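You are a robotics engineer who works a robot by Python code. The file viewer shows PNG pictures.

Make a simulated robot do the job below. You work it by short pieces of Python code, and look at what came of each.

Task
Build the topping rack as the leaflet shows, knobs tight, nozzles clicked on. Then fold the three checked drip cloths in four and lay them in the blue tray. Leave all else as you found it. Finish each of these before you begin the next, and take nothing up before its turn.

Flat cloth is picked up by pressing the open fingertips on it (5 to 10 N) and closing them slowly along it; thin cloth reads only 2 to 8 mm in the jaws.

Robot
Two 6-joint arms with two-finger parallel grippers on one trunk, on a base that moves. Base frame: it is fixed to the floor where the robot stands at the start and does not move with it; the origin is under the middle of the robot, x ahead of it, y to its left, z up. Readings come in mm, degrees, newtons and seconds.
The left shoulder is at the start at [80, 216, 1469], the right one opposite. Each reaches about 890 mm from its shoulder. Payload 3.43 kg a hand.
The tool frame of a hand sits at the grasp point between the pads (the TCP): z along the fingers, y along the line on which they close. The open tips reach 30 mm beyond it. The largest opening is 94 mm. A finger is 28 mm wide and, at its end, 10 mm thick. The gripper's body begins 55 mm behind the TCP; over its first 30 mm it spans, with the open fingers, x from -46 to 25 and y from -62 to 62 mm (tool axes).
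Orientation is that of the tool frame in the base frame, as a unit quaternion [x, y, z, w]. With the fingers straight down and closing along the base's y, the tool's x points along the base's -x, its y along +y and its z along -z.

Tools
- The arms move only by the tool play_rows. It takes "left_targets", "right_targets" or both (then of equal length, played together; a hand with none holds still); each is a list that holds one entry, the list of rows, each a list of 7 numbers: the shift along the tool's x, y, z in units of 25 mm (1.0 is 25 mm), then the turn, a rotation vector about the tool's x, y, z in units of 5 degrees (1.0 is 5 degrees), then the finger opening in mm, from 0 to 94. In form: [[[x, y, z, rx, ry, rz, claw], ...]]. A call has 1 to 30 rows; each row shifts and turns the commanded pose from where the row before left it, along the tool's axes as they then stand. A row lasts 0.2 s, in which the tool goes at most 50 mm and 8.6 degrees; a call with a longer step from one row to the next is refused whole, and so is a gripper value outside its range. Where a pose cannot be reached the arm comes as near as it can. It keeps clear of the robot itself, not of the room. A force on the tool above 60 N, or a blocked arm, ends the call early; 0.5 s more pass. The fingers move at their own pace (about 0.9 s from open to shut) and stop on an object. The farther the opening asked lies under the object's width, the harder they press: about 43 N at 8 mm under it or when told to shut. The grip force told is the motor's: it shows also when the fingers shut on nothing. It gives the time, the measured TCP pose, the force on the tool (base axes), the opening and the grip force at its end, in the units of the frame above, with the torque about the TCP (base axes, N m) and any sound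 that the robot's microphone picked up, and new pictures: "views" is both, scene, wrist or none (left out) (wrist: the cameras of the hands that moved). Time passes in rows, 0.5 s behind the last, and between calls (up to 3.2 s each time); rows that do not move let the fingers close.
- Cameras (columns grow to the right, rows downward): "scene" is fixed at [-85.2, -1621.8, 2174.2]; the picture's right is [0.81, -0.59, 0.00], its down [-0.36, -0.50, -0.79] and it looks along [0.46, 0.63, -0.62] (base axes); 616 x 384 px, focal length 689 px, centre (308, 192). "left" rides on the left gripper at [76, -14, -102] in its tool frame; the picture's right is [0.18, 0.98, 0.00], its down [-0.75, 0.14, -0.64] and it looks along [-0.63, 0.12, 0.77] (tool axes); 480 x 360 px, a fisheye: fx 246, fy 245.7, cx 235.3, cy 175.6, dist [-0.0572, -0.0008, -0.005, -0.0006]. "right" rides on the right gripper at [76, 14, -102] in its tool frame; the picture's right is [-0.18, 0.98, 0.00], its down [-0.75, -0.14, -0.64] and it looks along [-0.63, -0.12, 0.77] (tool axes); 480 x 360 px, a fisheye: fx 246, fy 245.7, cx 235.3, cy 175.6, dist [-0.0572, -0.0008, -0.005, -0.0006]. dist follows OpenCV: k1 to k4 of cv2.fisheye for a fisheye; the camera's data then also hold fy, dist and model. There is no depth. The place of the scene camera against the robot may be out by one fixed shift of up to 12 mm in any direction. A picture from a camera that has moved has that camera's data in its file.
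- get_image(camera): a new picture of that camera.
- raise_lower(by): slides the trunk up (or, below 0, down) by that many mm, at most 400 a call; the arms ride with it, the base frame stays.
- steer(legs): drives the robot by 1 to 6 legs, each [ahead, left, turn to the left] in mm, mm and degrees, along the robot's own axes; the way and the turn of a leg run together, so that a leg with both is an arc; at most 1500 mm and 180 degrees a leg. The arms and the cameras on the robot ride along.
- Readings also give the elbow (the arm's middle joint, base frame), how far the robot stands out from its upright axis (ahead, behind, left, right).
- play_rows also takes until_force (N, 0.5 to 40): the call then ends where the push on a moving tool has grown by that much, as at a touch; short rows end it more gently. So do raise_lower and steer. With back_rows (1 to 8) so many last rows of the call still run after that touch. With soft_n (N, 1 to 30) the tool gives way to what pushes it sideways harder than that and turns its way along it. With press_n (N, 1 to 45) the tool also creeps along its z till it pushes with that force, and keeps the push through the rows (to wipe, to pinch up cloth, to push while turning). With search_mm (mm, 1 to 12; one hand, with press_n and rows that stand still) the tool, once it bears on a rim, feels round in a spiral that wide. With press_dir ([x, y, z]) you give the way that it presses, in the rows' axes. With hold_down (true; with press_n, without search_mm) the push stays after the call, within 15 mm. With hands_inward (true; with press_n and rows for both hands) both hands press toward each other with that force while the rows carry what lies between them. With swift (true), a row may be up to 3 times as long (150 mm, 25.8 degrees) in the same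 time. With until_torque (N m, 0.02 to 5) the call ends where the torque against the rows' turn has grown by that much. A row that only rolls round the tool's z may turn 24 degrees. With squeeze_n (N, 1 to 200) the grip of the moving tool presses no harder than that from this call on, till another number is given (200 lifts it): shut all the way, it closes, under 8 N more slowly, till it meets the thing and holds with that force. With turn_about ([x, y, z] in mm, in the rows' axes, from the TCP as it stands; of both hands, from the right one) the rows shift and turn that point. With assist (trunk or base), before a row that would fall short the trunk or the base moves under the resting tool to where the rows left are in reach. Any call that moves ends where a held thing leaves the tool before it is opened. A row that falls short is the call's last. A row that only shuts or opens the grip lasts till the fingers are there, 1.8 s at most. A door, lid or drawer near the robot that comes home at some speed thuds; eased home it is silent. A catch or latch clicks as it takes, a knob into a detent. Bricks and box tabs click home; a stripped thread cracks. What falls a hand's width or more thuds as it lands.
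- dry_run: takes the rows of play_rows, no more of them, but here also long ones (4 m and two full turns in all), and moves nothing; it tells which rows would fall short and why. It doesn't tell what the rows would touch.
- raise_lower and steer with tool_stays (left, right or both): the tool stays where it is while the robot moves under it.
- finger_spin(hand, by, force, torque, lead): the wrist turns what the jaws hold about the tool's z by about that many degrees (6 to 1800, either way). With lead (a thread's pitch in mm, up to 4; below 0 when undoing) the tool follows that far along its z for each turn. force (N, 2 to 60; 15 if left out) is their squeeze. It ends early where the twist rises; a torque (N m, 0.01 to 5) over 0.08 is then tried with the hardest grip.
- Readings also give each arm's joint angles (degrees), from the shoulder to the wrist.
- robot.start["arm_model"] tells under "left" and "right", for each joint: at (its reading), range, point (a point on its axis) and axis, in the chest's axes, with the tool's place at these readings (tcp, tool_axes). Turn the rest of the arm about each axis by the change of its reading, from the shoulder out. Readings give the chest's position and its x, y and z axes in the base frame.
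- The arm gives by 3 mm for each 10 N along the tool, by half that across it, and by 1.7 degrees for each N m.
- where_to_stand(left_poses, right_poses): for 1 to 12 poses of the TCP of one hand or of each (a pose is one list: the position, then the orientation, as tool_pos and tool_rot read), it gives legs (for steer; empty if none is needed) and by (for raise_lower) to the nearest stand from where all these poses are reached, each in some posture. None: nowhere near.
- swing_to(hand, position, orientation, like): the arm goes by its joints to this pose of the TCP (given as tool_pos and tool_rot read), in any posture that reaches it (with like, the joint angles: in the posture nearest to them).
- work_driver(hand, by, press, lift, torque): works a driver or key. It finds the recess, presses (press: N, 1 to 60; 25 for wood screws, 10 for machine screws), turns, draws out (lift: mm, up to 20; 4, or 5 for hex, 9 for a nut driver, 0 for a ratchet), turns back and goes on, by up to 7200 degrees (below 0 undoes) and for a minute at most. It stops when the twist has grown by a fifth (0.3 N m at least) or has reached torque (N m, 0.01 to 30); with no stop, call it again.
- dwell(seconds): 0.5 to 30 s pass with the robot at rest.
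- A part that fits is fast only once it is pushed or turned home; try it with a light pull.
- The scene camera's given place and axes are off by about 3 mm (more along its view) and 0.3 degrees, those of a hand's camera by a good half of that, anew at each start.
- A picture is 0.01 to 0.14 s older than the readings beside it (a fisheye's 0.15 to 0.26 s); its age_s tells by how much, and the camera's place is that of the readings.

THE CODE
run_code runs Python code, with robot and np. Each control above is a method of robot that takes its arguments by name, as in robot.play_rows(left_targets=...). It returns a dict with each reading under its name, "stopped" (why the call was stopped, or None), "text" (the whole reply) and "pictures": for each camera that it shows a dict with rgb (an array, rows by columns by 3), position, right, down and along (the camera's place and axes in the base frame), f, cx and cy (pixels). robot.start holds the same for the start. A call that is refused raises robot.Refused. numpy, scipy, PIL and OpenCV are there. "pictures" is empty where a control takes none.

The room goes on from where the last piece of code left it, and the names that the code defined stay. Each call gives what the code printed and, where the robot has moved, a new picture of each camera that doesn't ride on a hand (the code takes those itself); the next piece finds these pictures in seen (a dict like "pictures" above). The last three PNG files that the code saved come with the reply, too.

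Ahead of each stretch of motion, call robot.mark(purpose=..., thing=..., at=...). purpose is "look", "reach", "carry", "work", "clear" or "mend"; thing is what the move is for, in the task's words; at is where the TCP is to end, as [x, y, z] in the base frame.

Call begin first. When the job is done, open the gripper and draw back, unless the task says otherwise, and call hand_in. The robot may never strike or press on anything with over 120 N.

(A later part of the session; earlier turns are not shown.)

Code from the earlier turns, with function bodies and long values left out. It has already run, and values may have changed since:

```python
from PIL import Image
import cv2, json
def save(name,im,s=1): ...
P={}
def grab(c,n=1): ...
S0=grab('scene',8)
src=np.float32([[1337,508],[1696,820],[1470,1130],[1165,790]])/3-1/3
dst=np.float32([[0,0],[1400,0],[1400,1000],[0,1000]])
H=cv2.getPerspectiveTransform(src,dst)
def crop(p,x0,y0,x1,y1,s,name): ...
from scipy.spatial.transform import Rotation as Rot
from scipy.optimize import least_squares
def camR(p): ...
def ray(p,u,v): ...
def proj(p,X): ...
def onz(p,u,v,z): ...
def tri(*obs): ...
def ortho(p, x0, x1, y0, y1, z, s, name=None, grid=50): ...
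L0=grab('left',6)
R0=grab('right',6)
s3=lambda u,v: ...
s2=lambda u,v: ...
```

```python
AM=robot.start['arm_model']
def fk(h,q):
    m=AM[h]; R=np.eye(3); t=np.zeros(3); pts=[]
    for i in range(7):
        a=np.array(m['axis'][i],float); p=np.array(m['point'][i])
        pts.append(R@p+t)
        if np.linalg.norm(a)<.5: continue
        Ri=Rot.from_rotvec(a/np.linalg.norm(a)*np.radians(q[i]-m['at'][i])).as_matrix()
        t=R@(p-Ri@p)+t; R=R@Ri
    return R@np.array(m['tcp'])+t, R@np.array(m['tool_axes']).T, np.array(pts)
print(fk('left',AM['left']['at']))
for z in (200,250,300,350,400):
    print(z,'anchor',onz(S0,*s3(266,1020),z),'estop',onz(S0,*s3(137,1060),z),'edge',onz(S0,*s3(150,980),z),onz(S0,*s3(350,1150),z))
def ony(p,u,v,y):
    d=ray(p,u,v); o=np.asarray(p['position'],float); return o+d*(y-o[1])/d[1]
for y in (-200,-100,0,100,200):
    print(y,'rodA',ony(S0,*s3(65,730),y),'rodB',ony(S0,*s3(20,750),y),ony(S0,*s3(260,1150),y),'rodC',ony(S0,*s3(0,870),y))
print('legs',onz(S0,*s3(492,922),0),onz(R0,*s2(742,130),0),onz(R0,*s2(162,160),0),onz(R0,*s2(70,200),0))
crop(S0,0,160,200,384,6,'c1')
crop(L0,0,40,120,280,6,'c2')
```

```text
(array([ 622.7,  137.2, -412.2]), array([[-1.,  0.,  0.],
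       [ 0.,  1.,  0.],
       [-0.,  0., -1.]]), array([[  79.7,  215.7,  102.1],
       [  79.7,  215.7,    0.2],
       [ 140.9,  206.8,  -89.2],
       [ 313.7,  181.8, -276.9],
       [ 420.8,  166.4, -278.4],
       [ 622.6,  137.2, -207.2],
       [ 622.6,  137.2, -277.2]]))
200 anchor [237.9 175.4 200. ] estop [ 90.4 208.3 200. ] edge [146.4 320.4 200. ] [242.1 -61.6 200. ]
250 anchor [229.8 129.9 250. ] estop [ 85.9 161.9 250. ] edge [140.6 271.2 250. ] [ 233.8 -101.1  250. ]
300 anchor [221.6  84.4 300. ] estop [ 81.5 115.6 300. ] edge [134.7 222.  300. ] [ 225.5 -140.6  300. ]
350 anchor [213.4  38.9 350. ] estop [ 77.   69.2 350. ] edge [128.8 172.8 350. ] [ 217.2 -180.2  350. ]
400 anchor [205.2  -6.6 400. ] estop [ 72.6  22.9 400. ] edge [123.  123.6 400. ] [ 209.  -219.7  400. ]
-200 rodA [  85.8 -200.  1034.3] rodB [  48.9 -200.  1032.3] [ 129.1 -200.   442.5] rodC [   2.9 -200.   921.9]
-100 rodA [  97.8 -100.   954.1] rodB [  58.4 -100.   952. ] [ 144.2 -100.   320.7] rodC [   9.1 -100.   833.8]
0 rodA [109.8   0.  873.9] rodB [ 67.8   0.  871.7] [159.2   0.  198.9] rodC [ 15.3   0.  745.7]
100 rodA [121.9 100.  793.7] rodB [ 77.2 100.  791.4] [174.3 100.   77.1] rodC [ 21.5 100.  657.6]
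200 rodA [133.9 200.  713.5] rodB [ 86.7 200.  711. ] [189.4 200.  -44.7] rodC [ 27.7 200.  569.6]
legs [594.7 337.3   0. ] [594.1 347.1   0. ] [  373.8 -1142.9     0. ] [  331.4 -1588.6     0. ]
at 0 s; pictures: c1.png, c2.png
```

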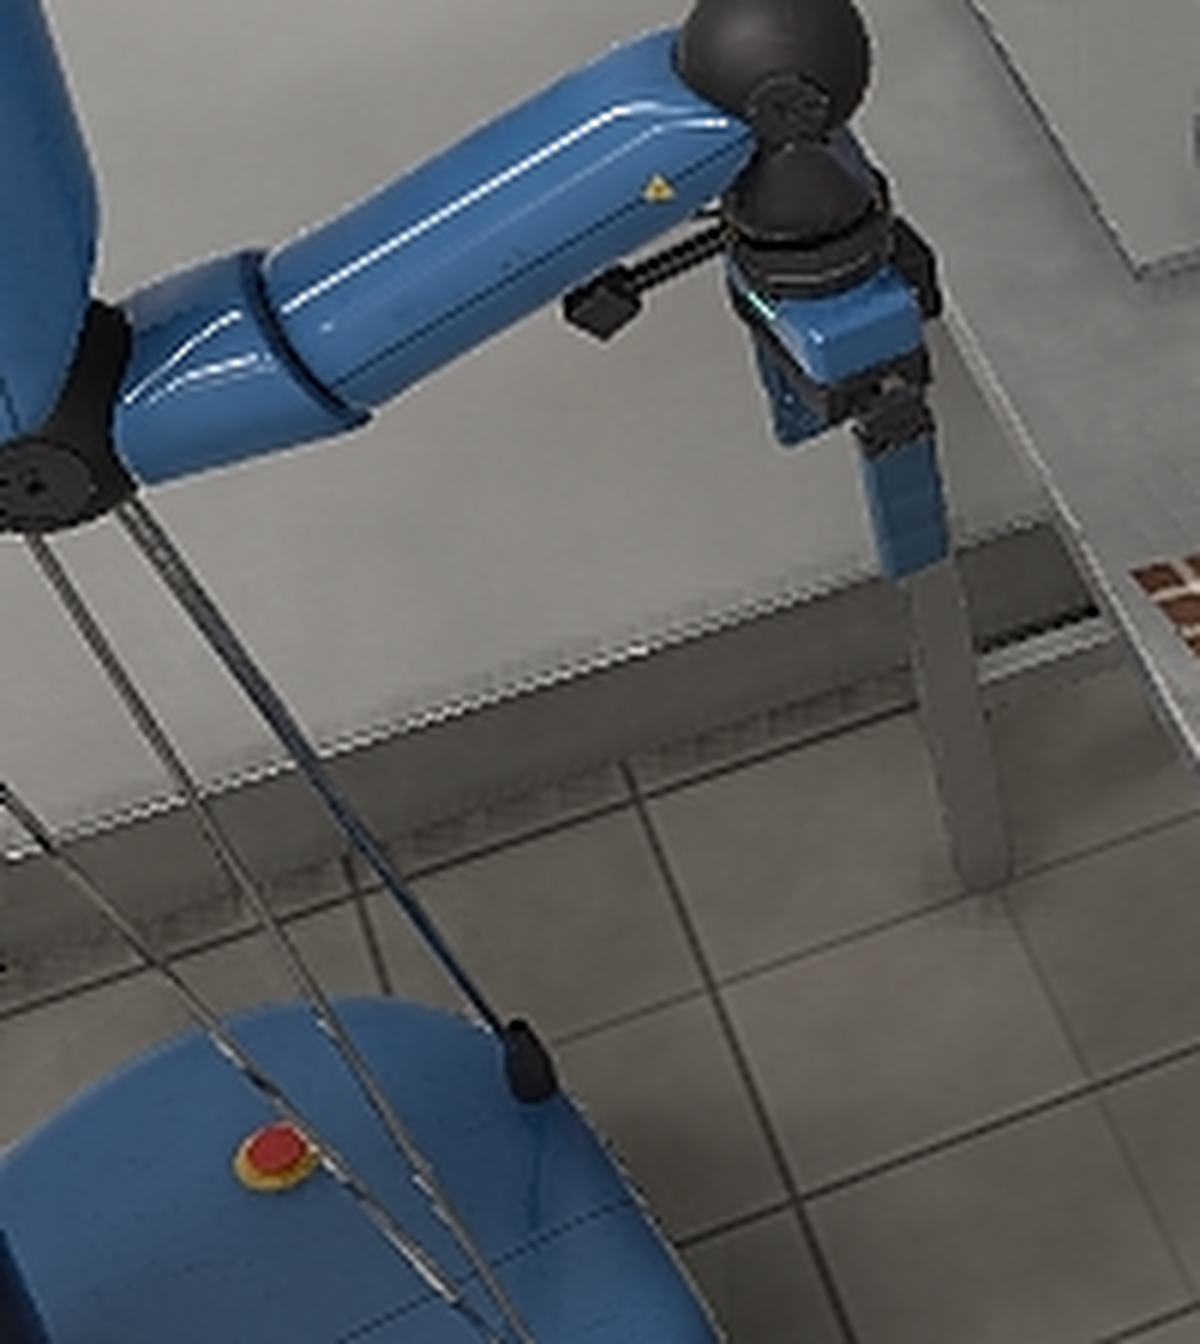

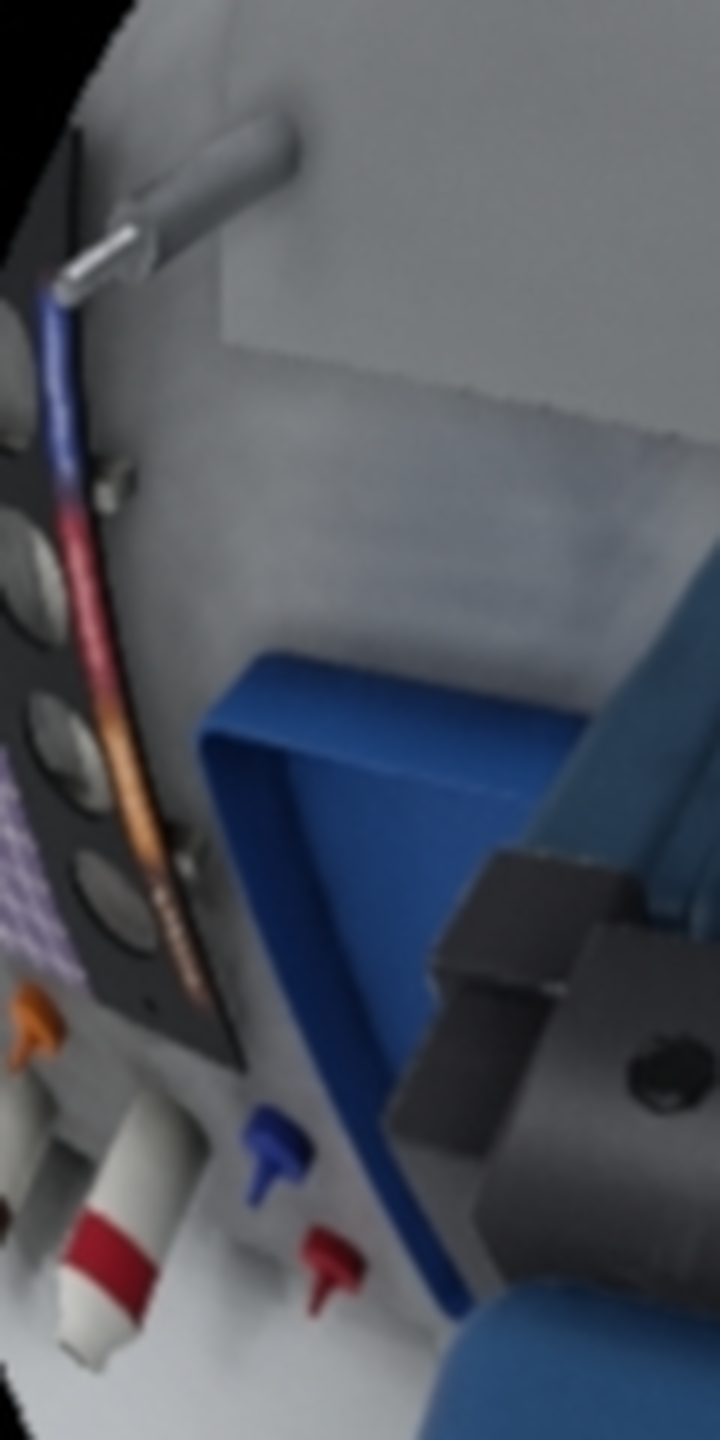

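```python
def cp(x0,y0,s): return lambda u,v:(x0+(u+.5)/s-.5,y0+(v+.5)/s-.5)
pl=cp(190,150,8); l2=cp(0,40,6); c1=cp(100,60,6)
print('plate near-left',tri((S0,*pl(184,493)),(L0,*l2(76,128))))
print('plate far-left',tri((S0,*pl(1123,194)),(L0,*l2(243,1068))))
print('plate far hole',tri((S0,*pl(1140,279)),(L0,*l2(151,1004))))
print('hole4',tri((S0,*pl(1003,328)),(L0,*l2(122,900))))
print('hole3',tri((S0,*pl(824,386)),(L0,*l2(68,752))))
print('post tip',tri((S0,*c1(607,690)),(L0,*l2(65,292))))
print('post shoulder',tri((S0,*c1(612,724)),(L0,*l2(133,238))))
print('post foot',tri((S0,*c1(624,812)),(L0,*l2(280,148))))
print('tray corner top',tri((S0,*c1(950,708)),(L0,*l2(205,735))))
print('red top',tri((S0,*s3(1147,440)),(L0,*l2(82,1355))))
print('orange noz tip',tri((S0,*pl(1565,370)),(L0,*l2(14,1068))))
print('blue noz tip',tri((S0,*pl(1300,104)),(L0,*l2(254,1204))))
print('red noz',onz(L0,*l2(316,1315),920),onz(L0,*l2(336,1245),879))
for z in (900,905,910):
    print(z,[onz(S0,*pl(*q),z) for q in [(184,493),(1123,194),(1258,342),(296,660),(294,555),(1140,279),(450,510),(640,447),(824,386),(1003,328)]])
print('wall',onz(S0,*s3(0,985),0),onz(S0,*s3(460,850),0))
for n,q in dict(blue=(677,217),red=(1147,440),brown=(1297,513),orange=(1147,745)).items():
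    print(n,[onz(S0,*s3(*q),z) for z in (1020,1030,1040)])
print('knobs',onz(S0,*c1(897,247),900),onz(S0,*c1(1030,183),900))
print('orange foot',onz(S0,*s3(1137,875),879),'red foot',onz(S0,*s3(1138,560),879),'blue',onz(S0,*c1(775,300),879))
print('leaflet',onz(S0,*s3(1470,1130),879),onz(S0,*s3(1165,790),879),onz(S0,*s3(1657,1038),879))
for z in (1100,1130,1160): print(onz(S0,*s3(1337,508),z),onz(S0,*s3(1696,820),z))
```

```text
plate near-left (array([ 597.4, -217.7,  897.2]), [[-0.4, -0.3], [0.0, 0.0]])
plate far-left (array([ 980.5, -278. ,  896.3]), [[-0.3, 0.7], [0.0, 0.1]])
plate far hole (array([ 953.4, -324.5,  898.5]), [[-0.2, -0.0], [0.0, 0.0]])
hole4 (array([ 896.1, -313.5,  894. ]), [[-0.4, 0.1], [0.0, 0.0]])
hole3 (array([ 819.8, -304.3,  896.5]), [[-0.5, -0.0], [0.0, 0.0]])
post tip (array([ 618.3, -130.9,  970.2]), [[0.6, -0.9], [0.0, -0.1]])
post shoulder (array([ 616.9, -129.6,  947.1]), [[-0.2, -0.4], [0.0, 0.0]])
post foot (array([ 617.2, -129.1,  891. ]), [[-0.4, -0.2], [0.0, 0.0]])
tray corner top (array([ 779.1, -181.8,  916.4]), [[-0.1, -0.3], [0.0, 0.0]])
red top (array([1082.3, -395.4, 1026.9]), [[0.2, -0.4], [0.0, 0.0]])
orange noz tip (array([1025.3, -483.1,  921.5]), [[-0.4, 0.2], [0.0, 0.0]])
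blue noz tip (array([1052.8, -297.6,  920.8]), [[-0.1, 0.4], [0.0, 0.0]])
red noz [1158.4 -313.7  920. ] [1153.2 -315.   879. ]
900 [array([ 596.4, -222.8,  900. ]), array([ 980.7, -279.7,  900. ]), array([ 964.9, -382.9,  900. ]), array([ 582.2, -325. ,  900. ]), array([ 610.7, -276. ,  900. ]), array([ 952.9, -326.3,  900. ]), array([ 668.9, -287.6,  900. ]), array([ 744. , -298.2,  900. ]), array([ 818.7, -308.7,  900. ]), array([ 893. , -319.8,  900. ])]
905 [array([ 593.7, -228.3,  905. ]), array([ 976.5, -285. ,  905. ]), array([ 960.7, -387.8,  905. ]), array([ 579.6, -330.1,  905. ]), array([ 608. , -281.3,  905. ]), array([ 948.9, -331.4,  905. ]), array([ 665.9, -292.9,  905. ]), array([ 740.7, -303.4,  905. ]), array([ 815.2, -313.8,  905. ]), array([ 889.1, -324.9,  905. ])]
910 [array([ 591.1, -233.8,  910. ]), array([ 972.3, -290.2,  910. ]), array([ 956.6, -392.6,  910. ]), array([ 577. , -335.2,  910. ]), array([ 605.2, -286.6,  910. ]), array([ 944.8, -336.5,  910. ]), array([ 663. , -298.1,  910. ]), array([ 737.5, -308.5,  910. ]), array([ 811.6, -319. ,  910. ]), array([ 885.3, -330. ,  910. ])]
wall [  2.1 629.    0. ] [621.1 491.5   0. ]
blue [array([ 948.8,  279.4, 1020. ]), array([ 939.8,  262.9, 1030. ]), array([ 930.9,  246.4, 1040. ])]
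red [array([1087.9, -389.1, 1020. ]), array([1077.7, -399.8, 1030. ]), array([1067.6, -410.5, 1040. ])]
brown [array([1121.9, -564.3, 1020. ]), array([1111.4, -573.5, 1030. ]), array([1100.9, -582.6, 1040. ])]
orange [array([ 797.2, -723.4, 1020. ]), array([ 789.6, -731.2, 1030. ]), array([ 781.9, -739. , 1040. ])]
knobs [1014.7  241.   900. ] [1121.6  257.5  900. ]
orange foot [ 790.5 -732.3  879. ] red foot [1080.6 -397.7  879. ] blue [940.8 262.5 879. ]
leaflet [  820.9 -1081.4   879. ] [ 879.1 -668.   879. ] [ 1006.6 -1108.5   879. ]
[1071.8 -653.  1100. ] [ 1007.2 -1083.7  1100. ]
[1039.5 -680.1 1130. ] [  976.7 -1098.7  1130. ]
[1007.1 -707.1 1160. ] [  946.2 -1113.8  1160. ]
at 0 s; pictures: none, as the robot has not moved
```

```python
cc=cp(0,160,6)
def plane(p,a,b):
    n=np.cross(ray(p,*a),ray(p,*b)); n/=np.linalg.norm(n); return n,n@np.asarray(p['position'])
nA,dA=plane(S0,cc(130,505),cc(508,1045))
for nm,a,b in [('B',(35,540),(530,1344)),('C',(0,785),(500,1344))]:
    n,d=plane(S0,cc(*a),cc(*b)); n=n*[1,-1,1]
    for z in (200,300,840,880,1100):
        xy=np.linalg.solve(np.array([nA[:2],n[:2]]),[dA-nA[2]*z,d-n[2]*z]); print(nm,z,xy)
print([ony(S0,0,v,0) for v in (50,100,150,200,250,300)])
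TH=np.radians(-8.5); U=np.array([np.cos(TH),np.sin(TH),0]); V=np.array([-np.sin(TH),np.cos(TH),0]); Z=np.array([0,0,1.])
def uv(u,v,z=0): return U*u+V*v+Z*z
def touv(p): p=np.asarray(p,float); return np.array([p[:2]@U[:2],p[:2]@V[:2],p[2] if len(p)>2 else 0])
R_DOWN=Rot.from_quat([0,1,0,0]).as_matrix()
def Rz(a): return Rot.from_euler('z',a,degrees=True).as_matrix()
def ori(yaw,tilt=0,roll=0):
    # yaw: heading of hand (0: camera toward -x); tilt: fingers lean forward along that heading
    return Rz(yaw)@Rot.from_euler('y',-tilt,degrees=True).as_matrix()@Rot.from_euler('x',roll,degrees=True).as_matrix()@R_DOWN
def ik(h,pos,R,stand,q0=None):
    x,y,hd,cz=stand; Rb=Rz(hd); pc=Rb.T@(np.asarray(pos,float)-[x,y,cz]); Rc=Rb.T@R
    idx=[0,1,3,4,5,6]; rg=np.array(AM[h]['range'])[idx]
    if q0 is None:
        sh=np.array(AM[h]['point'][1]); w=pc-205*Rc[:,2]-sh; a=np.degrees(np.arctan2(w[1],w[0])); sg=1 if h=='left' else -1
        ya=np.degrees(np.arctan2(-Rc[0,1],Rc[1,1]))
        q0=[a*sg,30,0,75,0,-90,(((ya-a)+180)%360-180)*sg]
    def f(qq):
        q=np.zeros(7); q[idx]=qq; p,Rr,_=fk(h,q)
        return np.r_[p-pc,200*Rot.from_matrix(Rr@Rc.T).as_rotvec()]
    s=least_squares(f,np.clip(np.array(q0,float)[idx],rg[:,0]+.1,rg[:,1]-.1),bounds=(rg[:,0],rg[:,1]))
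    q=np.zeros(7); q[idx]=s.x; pts=fk(h,q)[2]@Rb.T+[x,y,cz]
    return q,np.linalg.norm(s.fun),pts[3]
def stand(u,v,rel,cz): p=uv(u,v); return (p[0],p[1],rel-8.5,cz)
def show(h,nm,pos,R,st):
    q,e,el=ik(h,pos,R,st); print(f'{nm:14s}',h,q[[0,1,3,4,5,6]],'err %.1f'%e,'elbow uv',touv(el))
for st in [stand(300,40,-10,1469),stand(300,40,-10,1509),stand(330,50,-12,1270),stand(330,50,-12,1509)]:
    print(st)
    show('right','plate pick',uv(817,-184,922),ori(-98.5),st)
    show('right','plate over',uv(817,-184,1000),ori(-98.5),st)
    show('right','plate place',uv(630,136,1020),ori(-8.5),st)
    show('left','K2',uv(1072,420,913),ori(0),st)
    show('left','K1',uv(968,389,913),ori(0),st)
    show('left','L',uv(630,310,1010),ori(0),st)
    show('left','R',uv(630,-38,1010),ori(-50),st)
```

```text
B 200 [ 190.5 1260.2]
B 300 [ 174.1 1169.5]
B 840 [ 85.6 679.5]
B 880 [ 79.  643.2]
B 1100 [ 43.  443.6]
C 200 [224.8 478.5]
C 300 [203.4 500.6]
C 840 [ 88.2 620.1]
C 880 [ 79.6 629. ]
C 1100 [ 32.7 677.6]
[array([ 204.1,    0. , 1435.7]), array([ 170.4,    0. , 1312.2]), array([ 134.2,    0. , 1179. ]), array([  95.,    0., 1035.]), array([ 52.5,   0. , 878.8]), array([  6.2,   0. , 708.9])]
(np.float64(302.61713545375943), np.float64(-4.782188804406509), -18.5, 1469)
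plate pick     right [-10.2  19.6  74.6   0.  -94.3  90.2] err 0.0 elbow uv [ 497.6 -185.5 1140.2]
plate over     right [ -10.2   20.6   87.2    0.  -107.8   90.2] err 0.0 elbow uv [ 503.4 -185.4 1143.1]
plate place    right [ -58.1   14.8   99.5    0.  -114.3   48.1] err 0.0 elbow uv [ 426.6  -90.8 1128.2]
K2             left [ 25.5  55.2  12.5  -0.  -56.6  -7. ] err 62.4 elbow uv [ 723.1  323.5 1292.8]
K1             left [ 25.3  42.3  34.6  -0.  -76.9  -6.8] err 0.0 elbow uv [ 677.6  309.8 1226. ]
L              left [  28.5  -18.2  133.3   -0.  -115.   -10. ] err 0.5 elbow uv [ 341.9  213.7 1113.4]
R              left [ -42.3    1.3  114.6    0.  -115.    10.8] err 3.6 elbow uv [ 443.4  203.  1107.7]
(np.float64(302.61713545375943), np.float64(-4.782188804406509), -18.5, 1509)
plate pick     right [-10.2  20.4  66.2   0.  -86.6  90.2] err 0.0 elbow uv [ 502.2 -185.4 1182.5]
plate over     right [ -10.2   19.7   81.3    0.  -101.    90.2] err 0.0 elbow uv [ 498.3 -185.5 1180.6]
plate place    right [ -58.1   13.2   94.3    0.  -107.5   48.1] err 0.0 elbow uv [ 420.4  -97.7 1164.8]
K2             left [ 25.5  52.1  12.5  -0.  -51.4  -7. ] err 78.6 elbow uv [ 713.6  320.8 1316. ]
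K1             left [ 25.3  49.6  12.5  -0.  -60.8  -6.7] err 7.0 elbow uv [ 705.3  317.4 1302.5]
L              left [  28.5  -19.9  127.2   -0.  -107.3  -10. ] err 0.0 elbow uv [ 332.   210.4 1155.9]
R              left [ -42.3    0.   108.9    0.  -108.9   10.8] err 0.0 elbow uv [ 438.8  209.  1146.9]
(np.float64(333.7657054659131), np.float64(0.6736874953243372), -20.5, 1270)
plate pick     right [ -11.2   18.1  108.4    0.  -115.    89.2] err 49.5 elbow uv [ 510.8 -179.6  937.2]
plate over     right [ -11.2   19.3  117.1    0.  -115.    89.2] err 90.3 elbow uv [ 518.  -179.7  940.5]
plate place    right [ -61.6   12.   129.4    0.  -115.    49.6] err 108.9 elbow uv [435.4 -92.7 923.3]
K2             left [ 27.8  57.   42.1  -0.  -99.2  -7.3] err 0.0 elbow uv [ 764.7  332.8 1104. ]
K1             left [  27.7   34.2   84.    -0.  -115.    -7.2] err 16.4 elbow uv [678.3 307.6 991.2]
L              left [  32.3  -18.2  147.    -0.  -115.   -11.8] err 143.5 elbow uv [380.  217.3 914.3]
R              left [ -45.9   -2.9  144.9    0.  -115.    16.4] err 111.1 elbow uv [462.7 228.6 906.4]
(np.float64(333.7657054659131), np.float64(0.6736874953243372), -20.5, 1509)
plate pick     right [-11.2  16.3  72.3   0.  -88.6  89.2] err 0.0 elbow uv [ 500.5 -179.5 1171.8]
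plate over     right [ -11.2   16.1   86.6    0.  -102.7   89.2] err 0.0 elbow uv [ 499.1 -179.4 1171.2]
plate place    right [ -61.6    9.9   98.7    0.  -108.6   49.6] err 0.0 elbow uv [ 427.3 -102.1 1158.6]
K2             left [ 27.8  51.3  12.5  -0.  -54.5  -7.3] err 53.5 elbow uv [ 747.3  327.9 1311.7]
K1             left [ 27.7  34.6  41.1  -0.  -75.8  -7.2] err 0.0 elbow uv [ 680.4  308.2 1232. ]
L              left [  32.3  -26.3  131.4   -0.  -105.1  -11.8] err 0.0 elbow uv [ 333.5  200.  1167.9]
R              left [ -45.9   -2.5  111.7    0.  -109.2   16.4] err 0.0 elbow uv [ 464.1  226.4 1145.6]
at 0 s; pictures: none, as the robot has not moved
```

```python
from scipy.spatial.transform import Slerp
ST=dict(robot.start); CMD_OPEN={'left':94,'right':94}
def upd(r,pr=True):
    global ST
    for k,v in r.items():
        if k!='pictures': ST[k]=v
    if pr: print(r['text'])
    return r
def pose(h): return np.array(ST[h+'_tool_pos'],float),Rot.from_quat(ST[h+'_tool_rot']).as_matrix()
def curstand(): x,y,hd=ST['robot x, y, heading']; c=ST['chest position']; return (c[0],c[1],hd,c[2])
def sample(h,wps,v=40,w=7,sm=3,start=None):
    p0,R0_=start if start is not None else pose(h)
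    Ps=[p0];Rs=[R0_];Os=[CMD_OPEN[h]];T=[0]
    for wp in wps:
        p,R,o=wp[:3]; vv=wp[3] if len(wp)>3 else v
        p=Ps[-1] if p is None else np.asarray(p,float); R=Rs[-1] if R is None else R; o=Os[-1] if o is None else o
        dt=max(np.linalg.norm(p-Ps[-1])/vv,np.degrees(Rot.from_matrix(Rs[-1].T@R).magnitude())/w,1e-3)
        Ps.append(p);Rs.append(R);Os.append(o);T.append(T[-1]+dt)
    return np.array(Ps),Rs,np.array(Os,float),np.array(T),sm
def resample(S,n=None):
    Ps,Rs,Os,T,sm=S
    nn=int(np.ceil(T[-1]+sm-1-1e-6)); nn=max(nn,sm)
    if n is None: n=nn
    span=n-(sm-1)
    sl=Slerp(T,Rot.from_matrix(np.array(Rs))); out=[]
    for i in range(1,n+1):
        ts=np.clip((i-np.linspace(0,sm-1,7))/span*T[-1],0,T[-1])
        p=np.array([np.interp(ts,T,Ps[:,k]).mean() for k in range(3)])
        out.append((p,sl(ts).mean().as_matrix(),float(np.interp(ts,T,Os).mean())))
    return out
def torows(p0,R0_,seq):
    rows=[]
    for p,R,o in seq:
        rows.append([*(R0_.T@(p-p0)/25),*(np.degrees(Rot.from_matrix(R0_.T@R).as_rotvec())/5),float(np.clip(o,0,94))]); p0,R0_=p,R
    return [[float(x) for x in r] for r in rows]
def plan(left=None,right=None,v=40,w=7,sm=3,still=0):
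    SS={h:sample(h,wp,v,w,sm) for h,wp in(('left',left),('right',right)) if wp}
    n=max(len(resample(S)) for S in SS.values()); A={}; Q={}
    for h,S in SS.items():
        Q[h]=resample(S,n); Q[h]+= [Q[h][-1]]*still; A[h+'_targets']=[torows(*pose(h),Q[h])]
    return A,Q
def dry(**k):
    A,Q=plan(**k); n=len(list(A.values())[0][0]); print('rows',n)
    if n>30:
        for h in Q:
            st=2; A[h+'_targets']=[torows(*pose(h),Q[h][(n-1)%st::st])]
    print(robot.dry_run(**A)['text']); return Q
KEYS=['tool_pos','force','moment','opening','grasp_force','joint angles']
def brief(r,hs):
    print('t',r['time'],'stopped:',r['stopped'],'| chest z',r['chest position'][2])
    for h in hs:
        print(' ',h,'uv',touv(r[h+'_tool_pos']),*[f"{k}={r[h+'_'+k]}" for k in KEYS])
    std=tuple(['left_','right_','time','trunk travel','robot x','stands out','chest'])
    ex=[l for l in r['text'].split('\n') if not l.startswith(std)]
    if ex: print('  >>',' | '.join(ex))
def go(left=None,right=None,v=40,w=7,sm=3,still=0,**kw):
    A,Q=plan(left,right,v,w,sm,still); n=len(list(A.values())[0][0])
    for i in range(0,n,30):
        r=robot.play_rows(**{k:[a[0][i:i+30]] for k,a in A.items()},**kw); upd(r,False)
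        if r['stopped']: break
    for h in Q: CMD_OPEN[h]=Q[h][-1][2]
    brief(r,list(Q)); return r
def grip(h,o,n=1,**kw):
    r=robot.play_rows(**{h+'_targets':[[[0,0,0,0,0,0,o]]*n]},**kw); upd(r,False); CMD_OPEN[h]=o; brief(r,[h]); return r
def leg_to(u,v,rel):
    x,y,hd=ST['robot x, y, heading']; p=uv(u,v); d=Rz(hd).T@(p-[x,y,0]); t=rel-8.5-hd
    d=Rz(-t/2)@d/np.sinc(t/360)
    return [float(d[0]),float(d[1]),float(t)]
def drive(u,v,rel,**kw):
    r=robot.steer(legs=[leg_to(u,v,rel)],**kw); upd(r,False); brief(r,['left','right'])
    x,y,hd=r['robot x, y, heading']; print('base uv',touv([x,y])[:2],'rel',hd+8.5); return r
def lift(by,**kw):
    r=robot.raise_lower(by=by,**kw); upd(r,False); brief(r,['left','right']); return r
def mark(pu,th,at): robot.mark(purpose=pu,thing=th,at=[float(x) for x in at])
print(leg_to(315,50,-12))
mark('reach','holed plate of the topping rack',uv(817,-184,922))
lift(40)
drive(315,50,-12)
```

```text
[315.13191209805245, 62.71896548672697, -20.6]
t 1.1 stopped: None | chest z 1508.0
  left uv [ 596.6  227.8 1095.1] tool_pos=[623.7, 137.1, 1095.1] force=[-0.8, 0.8, 1.5] moment=[-0.15, -0.29, -0.05] opening=94.0 grasp_force=0.1 joint angles=[-8.2, 34.7, 0.0, 74.5, 0.0, -109.2, 8.2]
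  right uv [ 390.8 -243.9 1039.2] tool_pos=[350.5, -299.0, 1039.2] force=[0.1, 0.2, -0.7] moment=[-0.12, -0.06, 0.06] opening=94.0 grasp_force=0.0 joint angles=[17.2, -9.2, 0.0, 124.1, 0.0, -114.9, -17.2]
t 4.8 stopped: None | chest z 1508.0
  left uv [ 947.3   54.4 1096.5] tool_pos=[944.9, -86.2, 1096.5] force=[-0.6, 1.1, 0.6] moment=[-0.2, -0.23, -0.06] opening=94.0 grasp_force=0.0 joint angles=[-8.2, 34.7, 0.0, 74.6, 0.0, -109.3, 8.2]
  right uv [ 588.7 -315.  1040.1] tool_pos=[535.7, -398.6, 1040.1] force=[-0.6, -0.1, -1.0] moment=[0.07, 0.05, -0.07] opening=94.0 grasp_force=0.0 joint angles=[17.3, -9.1, 0.0, 124.1, 0.0, -114.9, -17.3]
base uv [310.5  53.5] rel -12.0
at 5 s; pictures: scene
```

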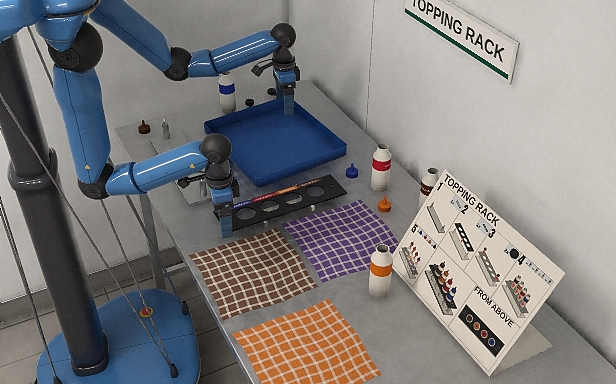

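```python
L1=grab('left',4); R1=grab('right',4); S1=grab('scene',4)
def up(p,name,s=2,gain=1.0,gam=1.0):
    im=(255*np.clip(p['rgb']/255*gain,0,1)**gam).astype(np.uint8); save(name,im,s)
up(L1,'a',2.5); up(R1,'b',2.5); up(S1,'c',2.5)
```

```text
at 5 s; pictures: a.png, b.png, c.png
```

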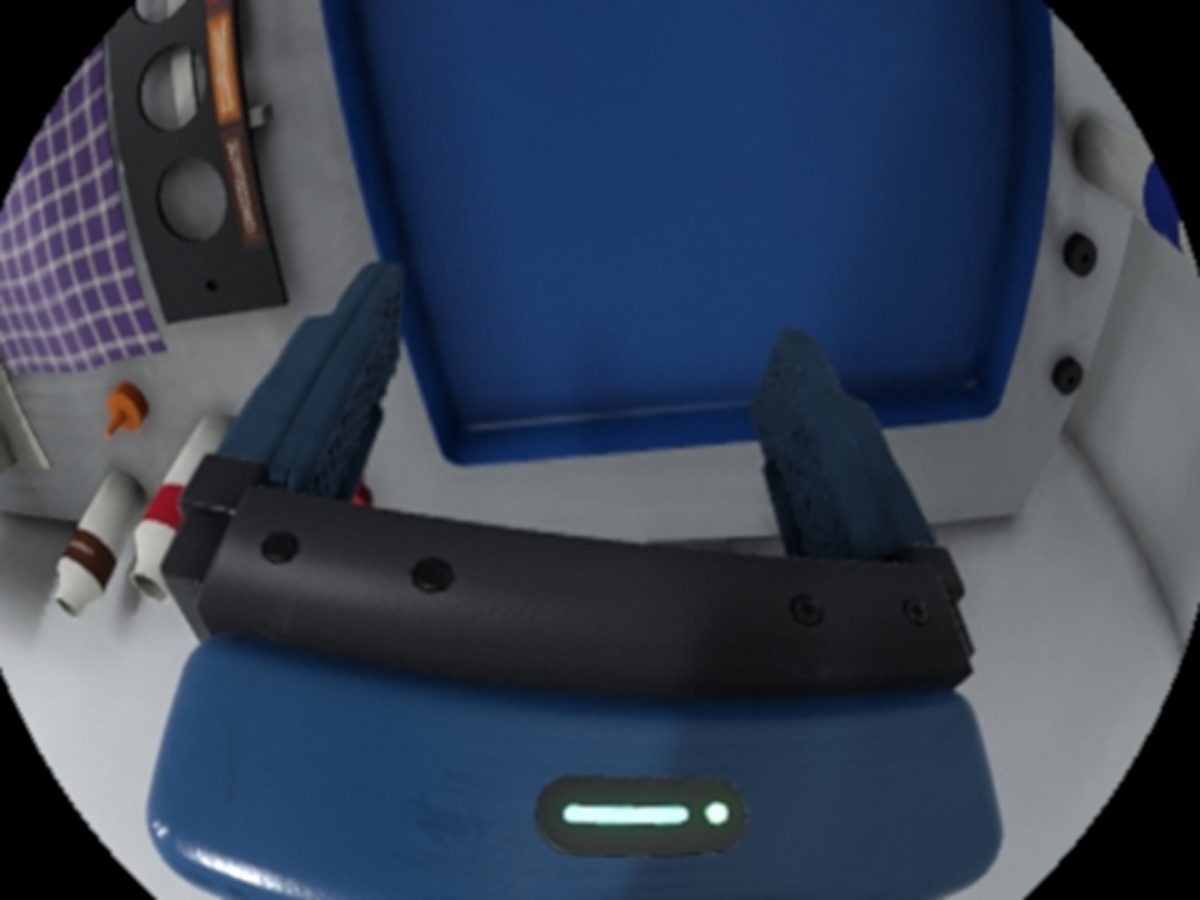

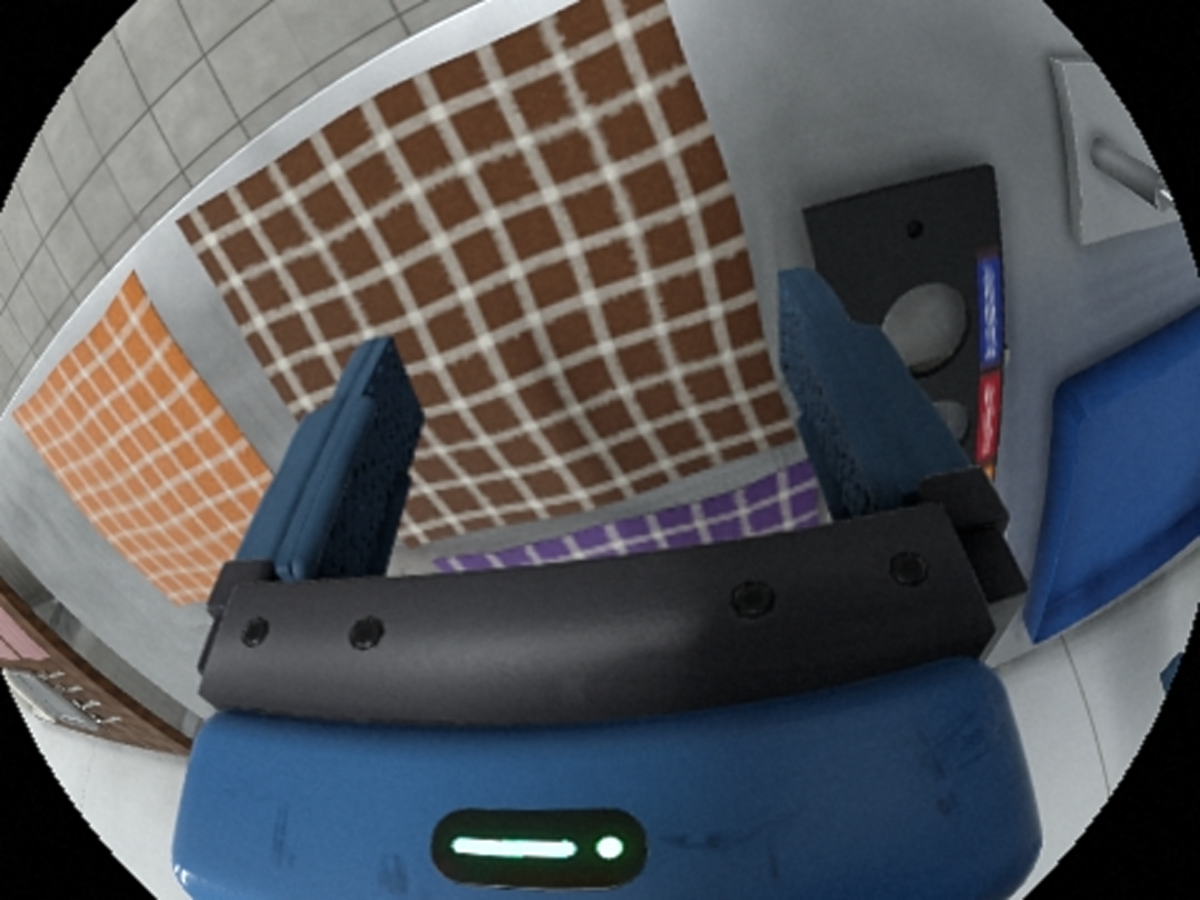

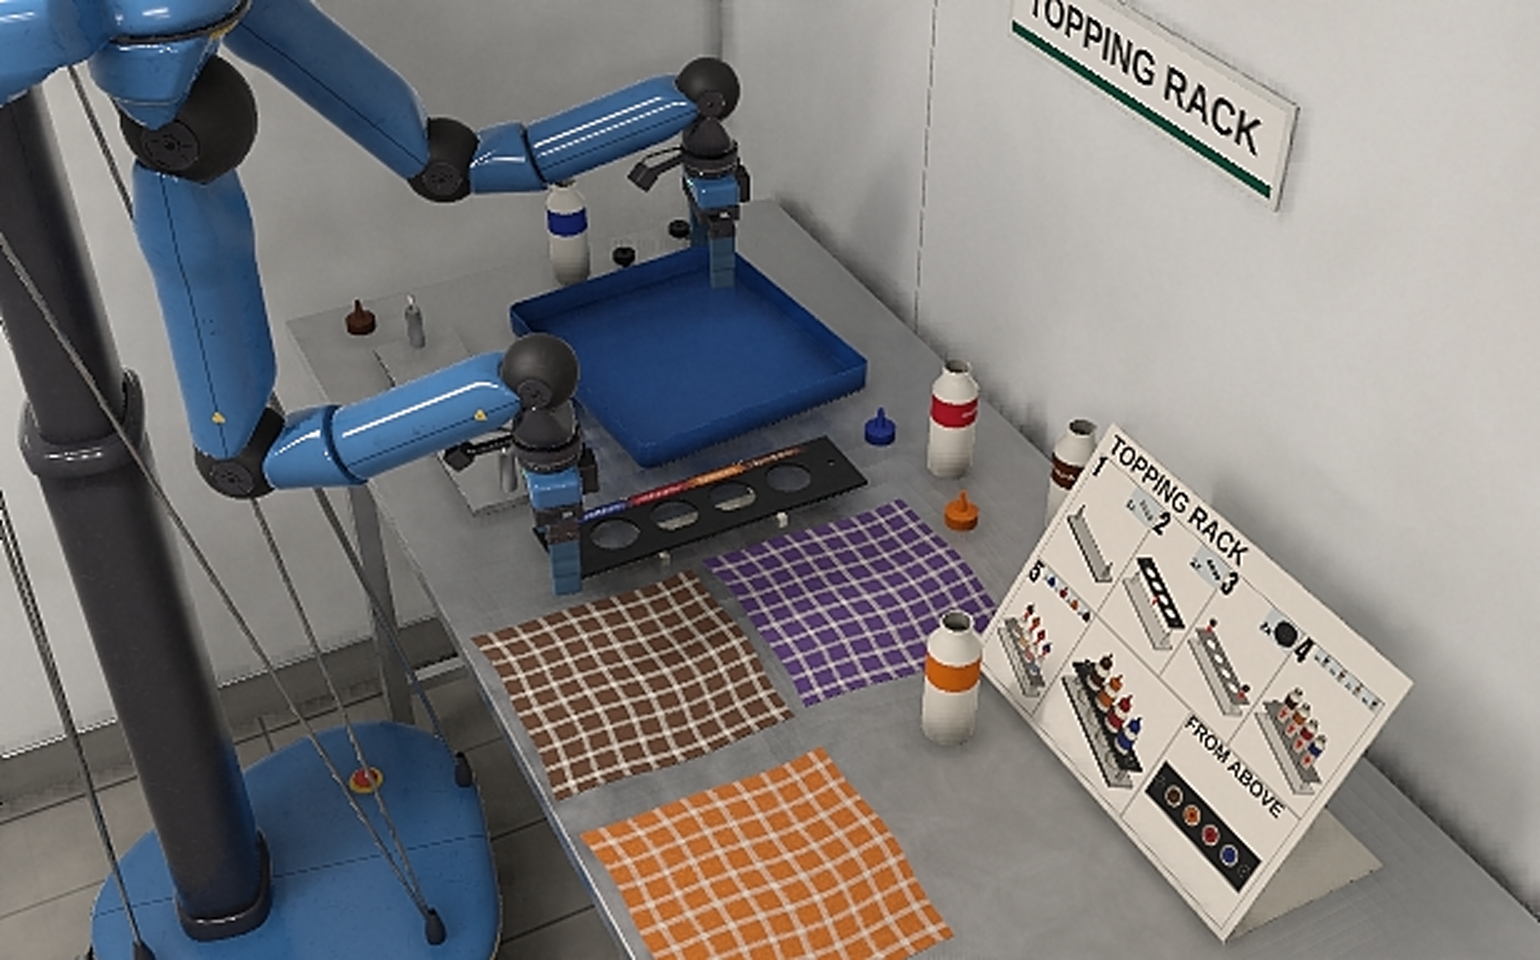

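```python
kw=dict(left=[(uv(940,350,1100),ori(21.5),60)],right=[(uv(740,-215,1030),ori(-70),70),(uv(817,-184,985),ori(-98.3),60)])
Q=dry(**kw)
mark('reach','holed plate of the topping rack',uv(817,-184,985))
go(**kw)
R2=grab('right',5); L2=grab('left',5)
up(R2,'a',3,gam=.7); up(L2,'b',2.5,gam=.8)
```

```text
rows 14
every row is in reach
t 8.1 stopped: None | chest z 1508.0
  left uv [ 941.8  350.3 1099.6] tool_pos=[983.2, 207.3, 1099.6] force=[0.3, -0.1, -1.3] moment=[-0.06, -0.18, -0.15] opening=60.0 grasp_force=0.0 joint angles=[23.9, 29.9, 0.0, 83.6, 0.1, -113.7, 18.5]
  right uv [ 818.1 -183.9  984.2] tool_pos=[781.9, -302.8, 984.2] force=[-1.1, -0.6, -0.1] moment=[-0.05, -0.18, 0.04] opening=59.0 grasp_force=0.1 joint angles=[-11.3, 19.3, 0.0, 79.4, -0.2, -98.6, 89.0]
  >> left joints allow a turn about the tool's z of: [190.0, -150.0] | right joints allow a turn about the tool's z of: [80.0, -260.0]
at 8 s; pictures: scene, a.png, b.png
```

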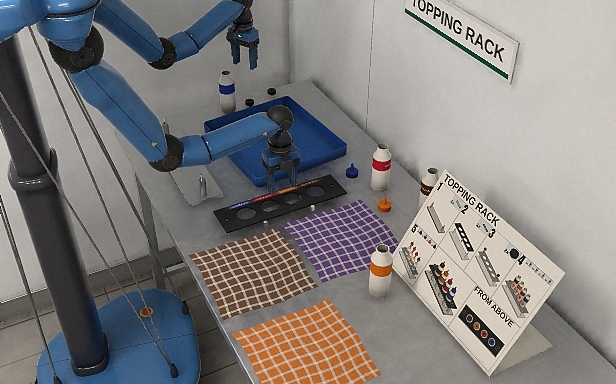

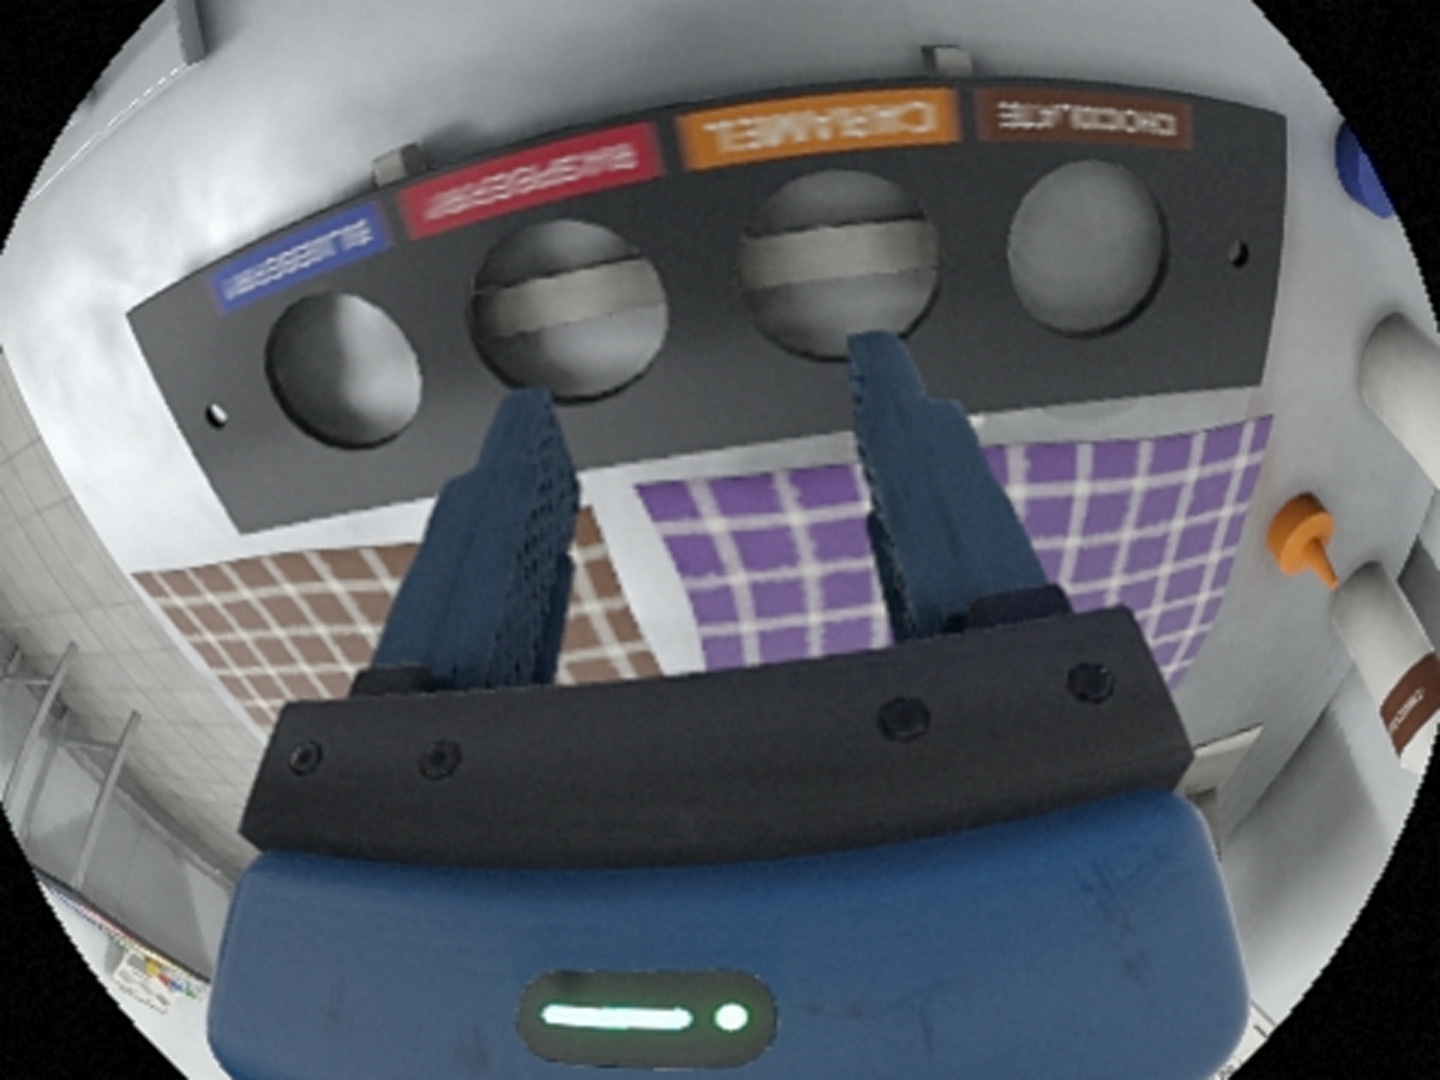

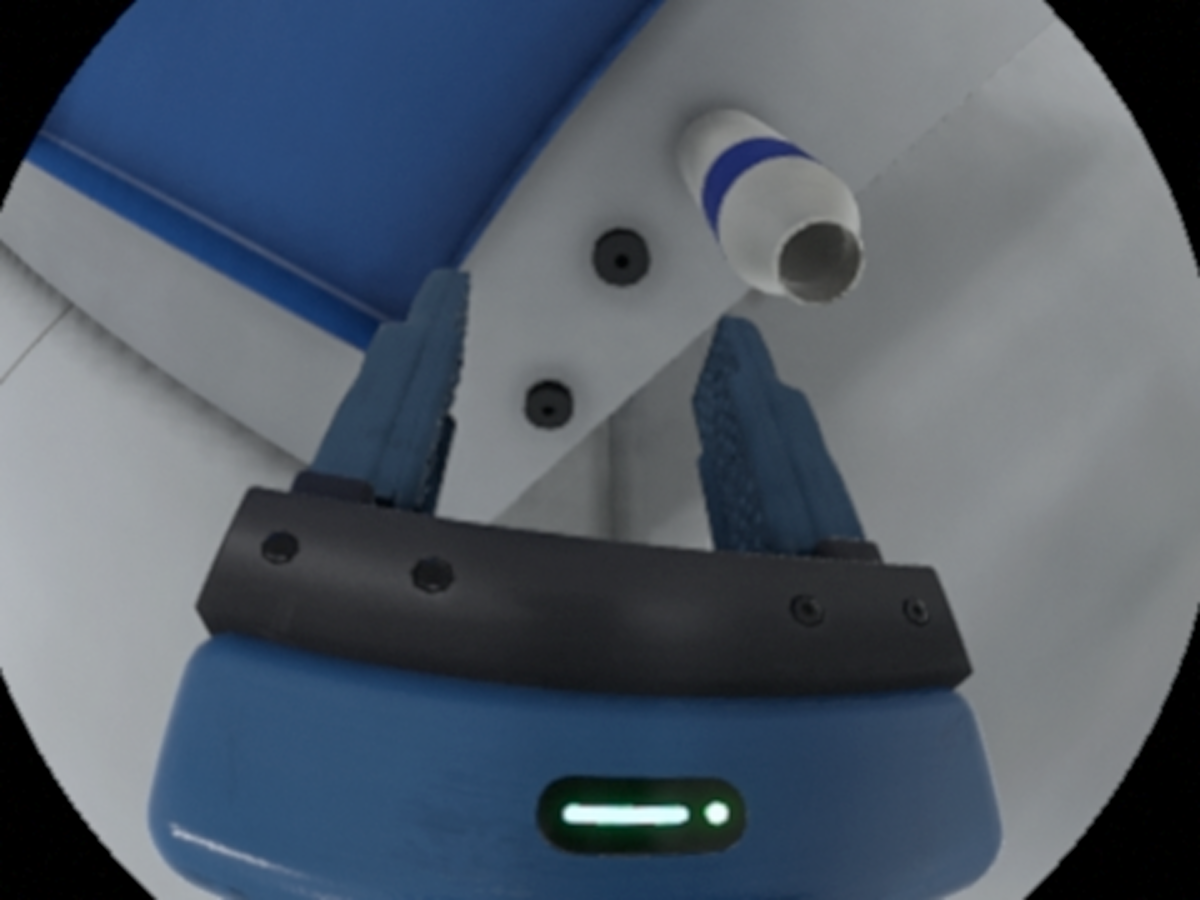

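```python
def orthouv(p,u0,u1,v0,v1,z,s,name=None,grid=10,gam=1.0,marks=(),lab=None):
    us=u1-(np.arange(int((u1-u0)*s))+.5)/s; vs=v1-(np.arange(int((v1-v0)*s))+.5)/s
    VV,UU=np.meshgrid(vs,us); X=UU[...,None]*U+VV[...,None]*V+z*Z
    m=proj(p,X).astype(np.float32); src=p.get('flo',p['rgb']).astype(np.float32)
    im=cv2.remap(src,m[...,0],m[...,1],cv2.INTER_CUBIC); im=(255*np.clip(im/255,0,1)**gam).astype(np.uint8)
    lab=lab or grid
    if grid:
        ov=im.copy()
        for x in np.arange(np.ceil(u0/grid)*grid,u1,grid): r=int((u1-x)*s); cv2.line(ov,(0,r),(im.shape[1],r),(0,255,0),1)
        for y in np.arange(np.ceil(v0/grid)*grid,v1,grid): c=int((v1-y)*s); cv2.line(ov,(c,0),(c,im.shape[0]),(0,255,0),1)
        im=cv2.addWeighted(im,.8,ov,.2,0)
        for x in np.arange(np.ceil(u0/lab)*lab,u1,lab): cv2.putText(im,str(int(x)),(2,int((u1-x)*s)-2),0,.4,(255,255,0),1)
        for y in np.arange(np.ceil(v0/lab)*lab,v1,lab): cv2.putText(im,str(int(y)),(int((v1-y)*s)+2,12),0,.4,(255,255,0),1)
    for mk in marks:
        cv2.circle(im,(int(round(((v1-mk[1])*s-.5)*16)),int(round(((u1-mk[0])*s-.5)*16))),int(mk[2]*s*16),(255,0,0),1,cv2.LINE_AA,4)
    if name: Image.fromarray(im).save(name+'.png')
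    return im
def sv(name,*ims,ax=1):
    m=max(i.shape[1-ax] for i in ims); o=[]
    for i in ims:
        pad=[(0,0),(0,0),(0,0)]; pad[1-ax]=(0,m-i.shape[1-ax]); pad[ax]=(0,6); o.append(np.pad(i,pad))
    Image.fromarray(np.concatenate(o,ax)).save(name+'.png')
sv('a',*[orthouv(p,605,1030,-260,-110,898,2.8,gam=.7,lab=20) for p in (R2,L1,R1,S0)])
sv('b',*[orthouv(p,735,900,-225,-145,898,6,gam=.7,lab=20) for p in (R2,L1,S0)])
```

```text
at 8 s; pictures: a.png, b.png
```

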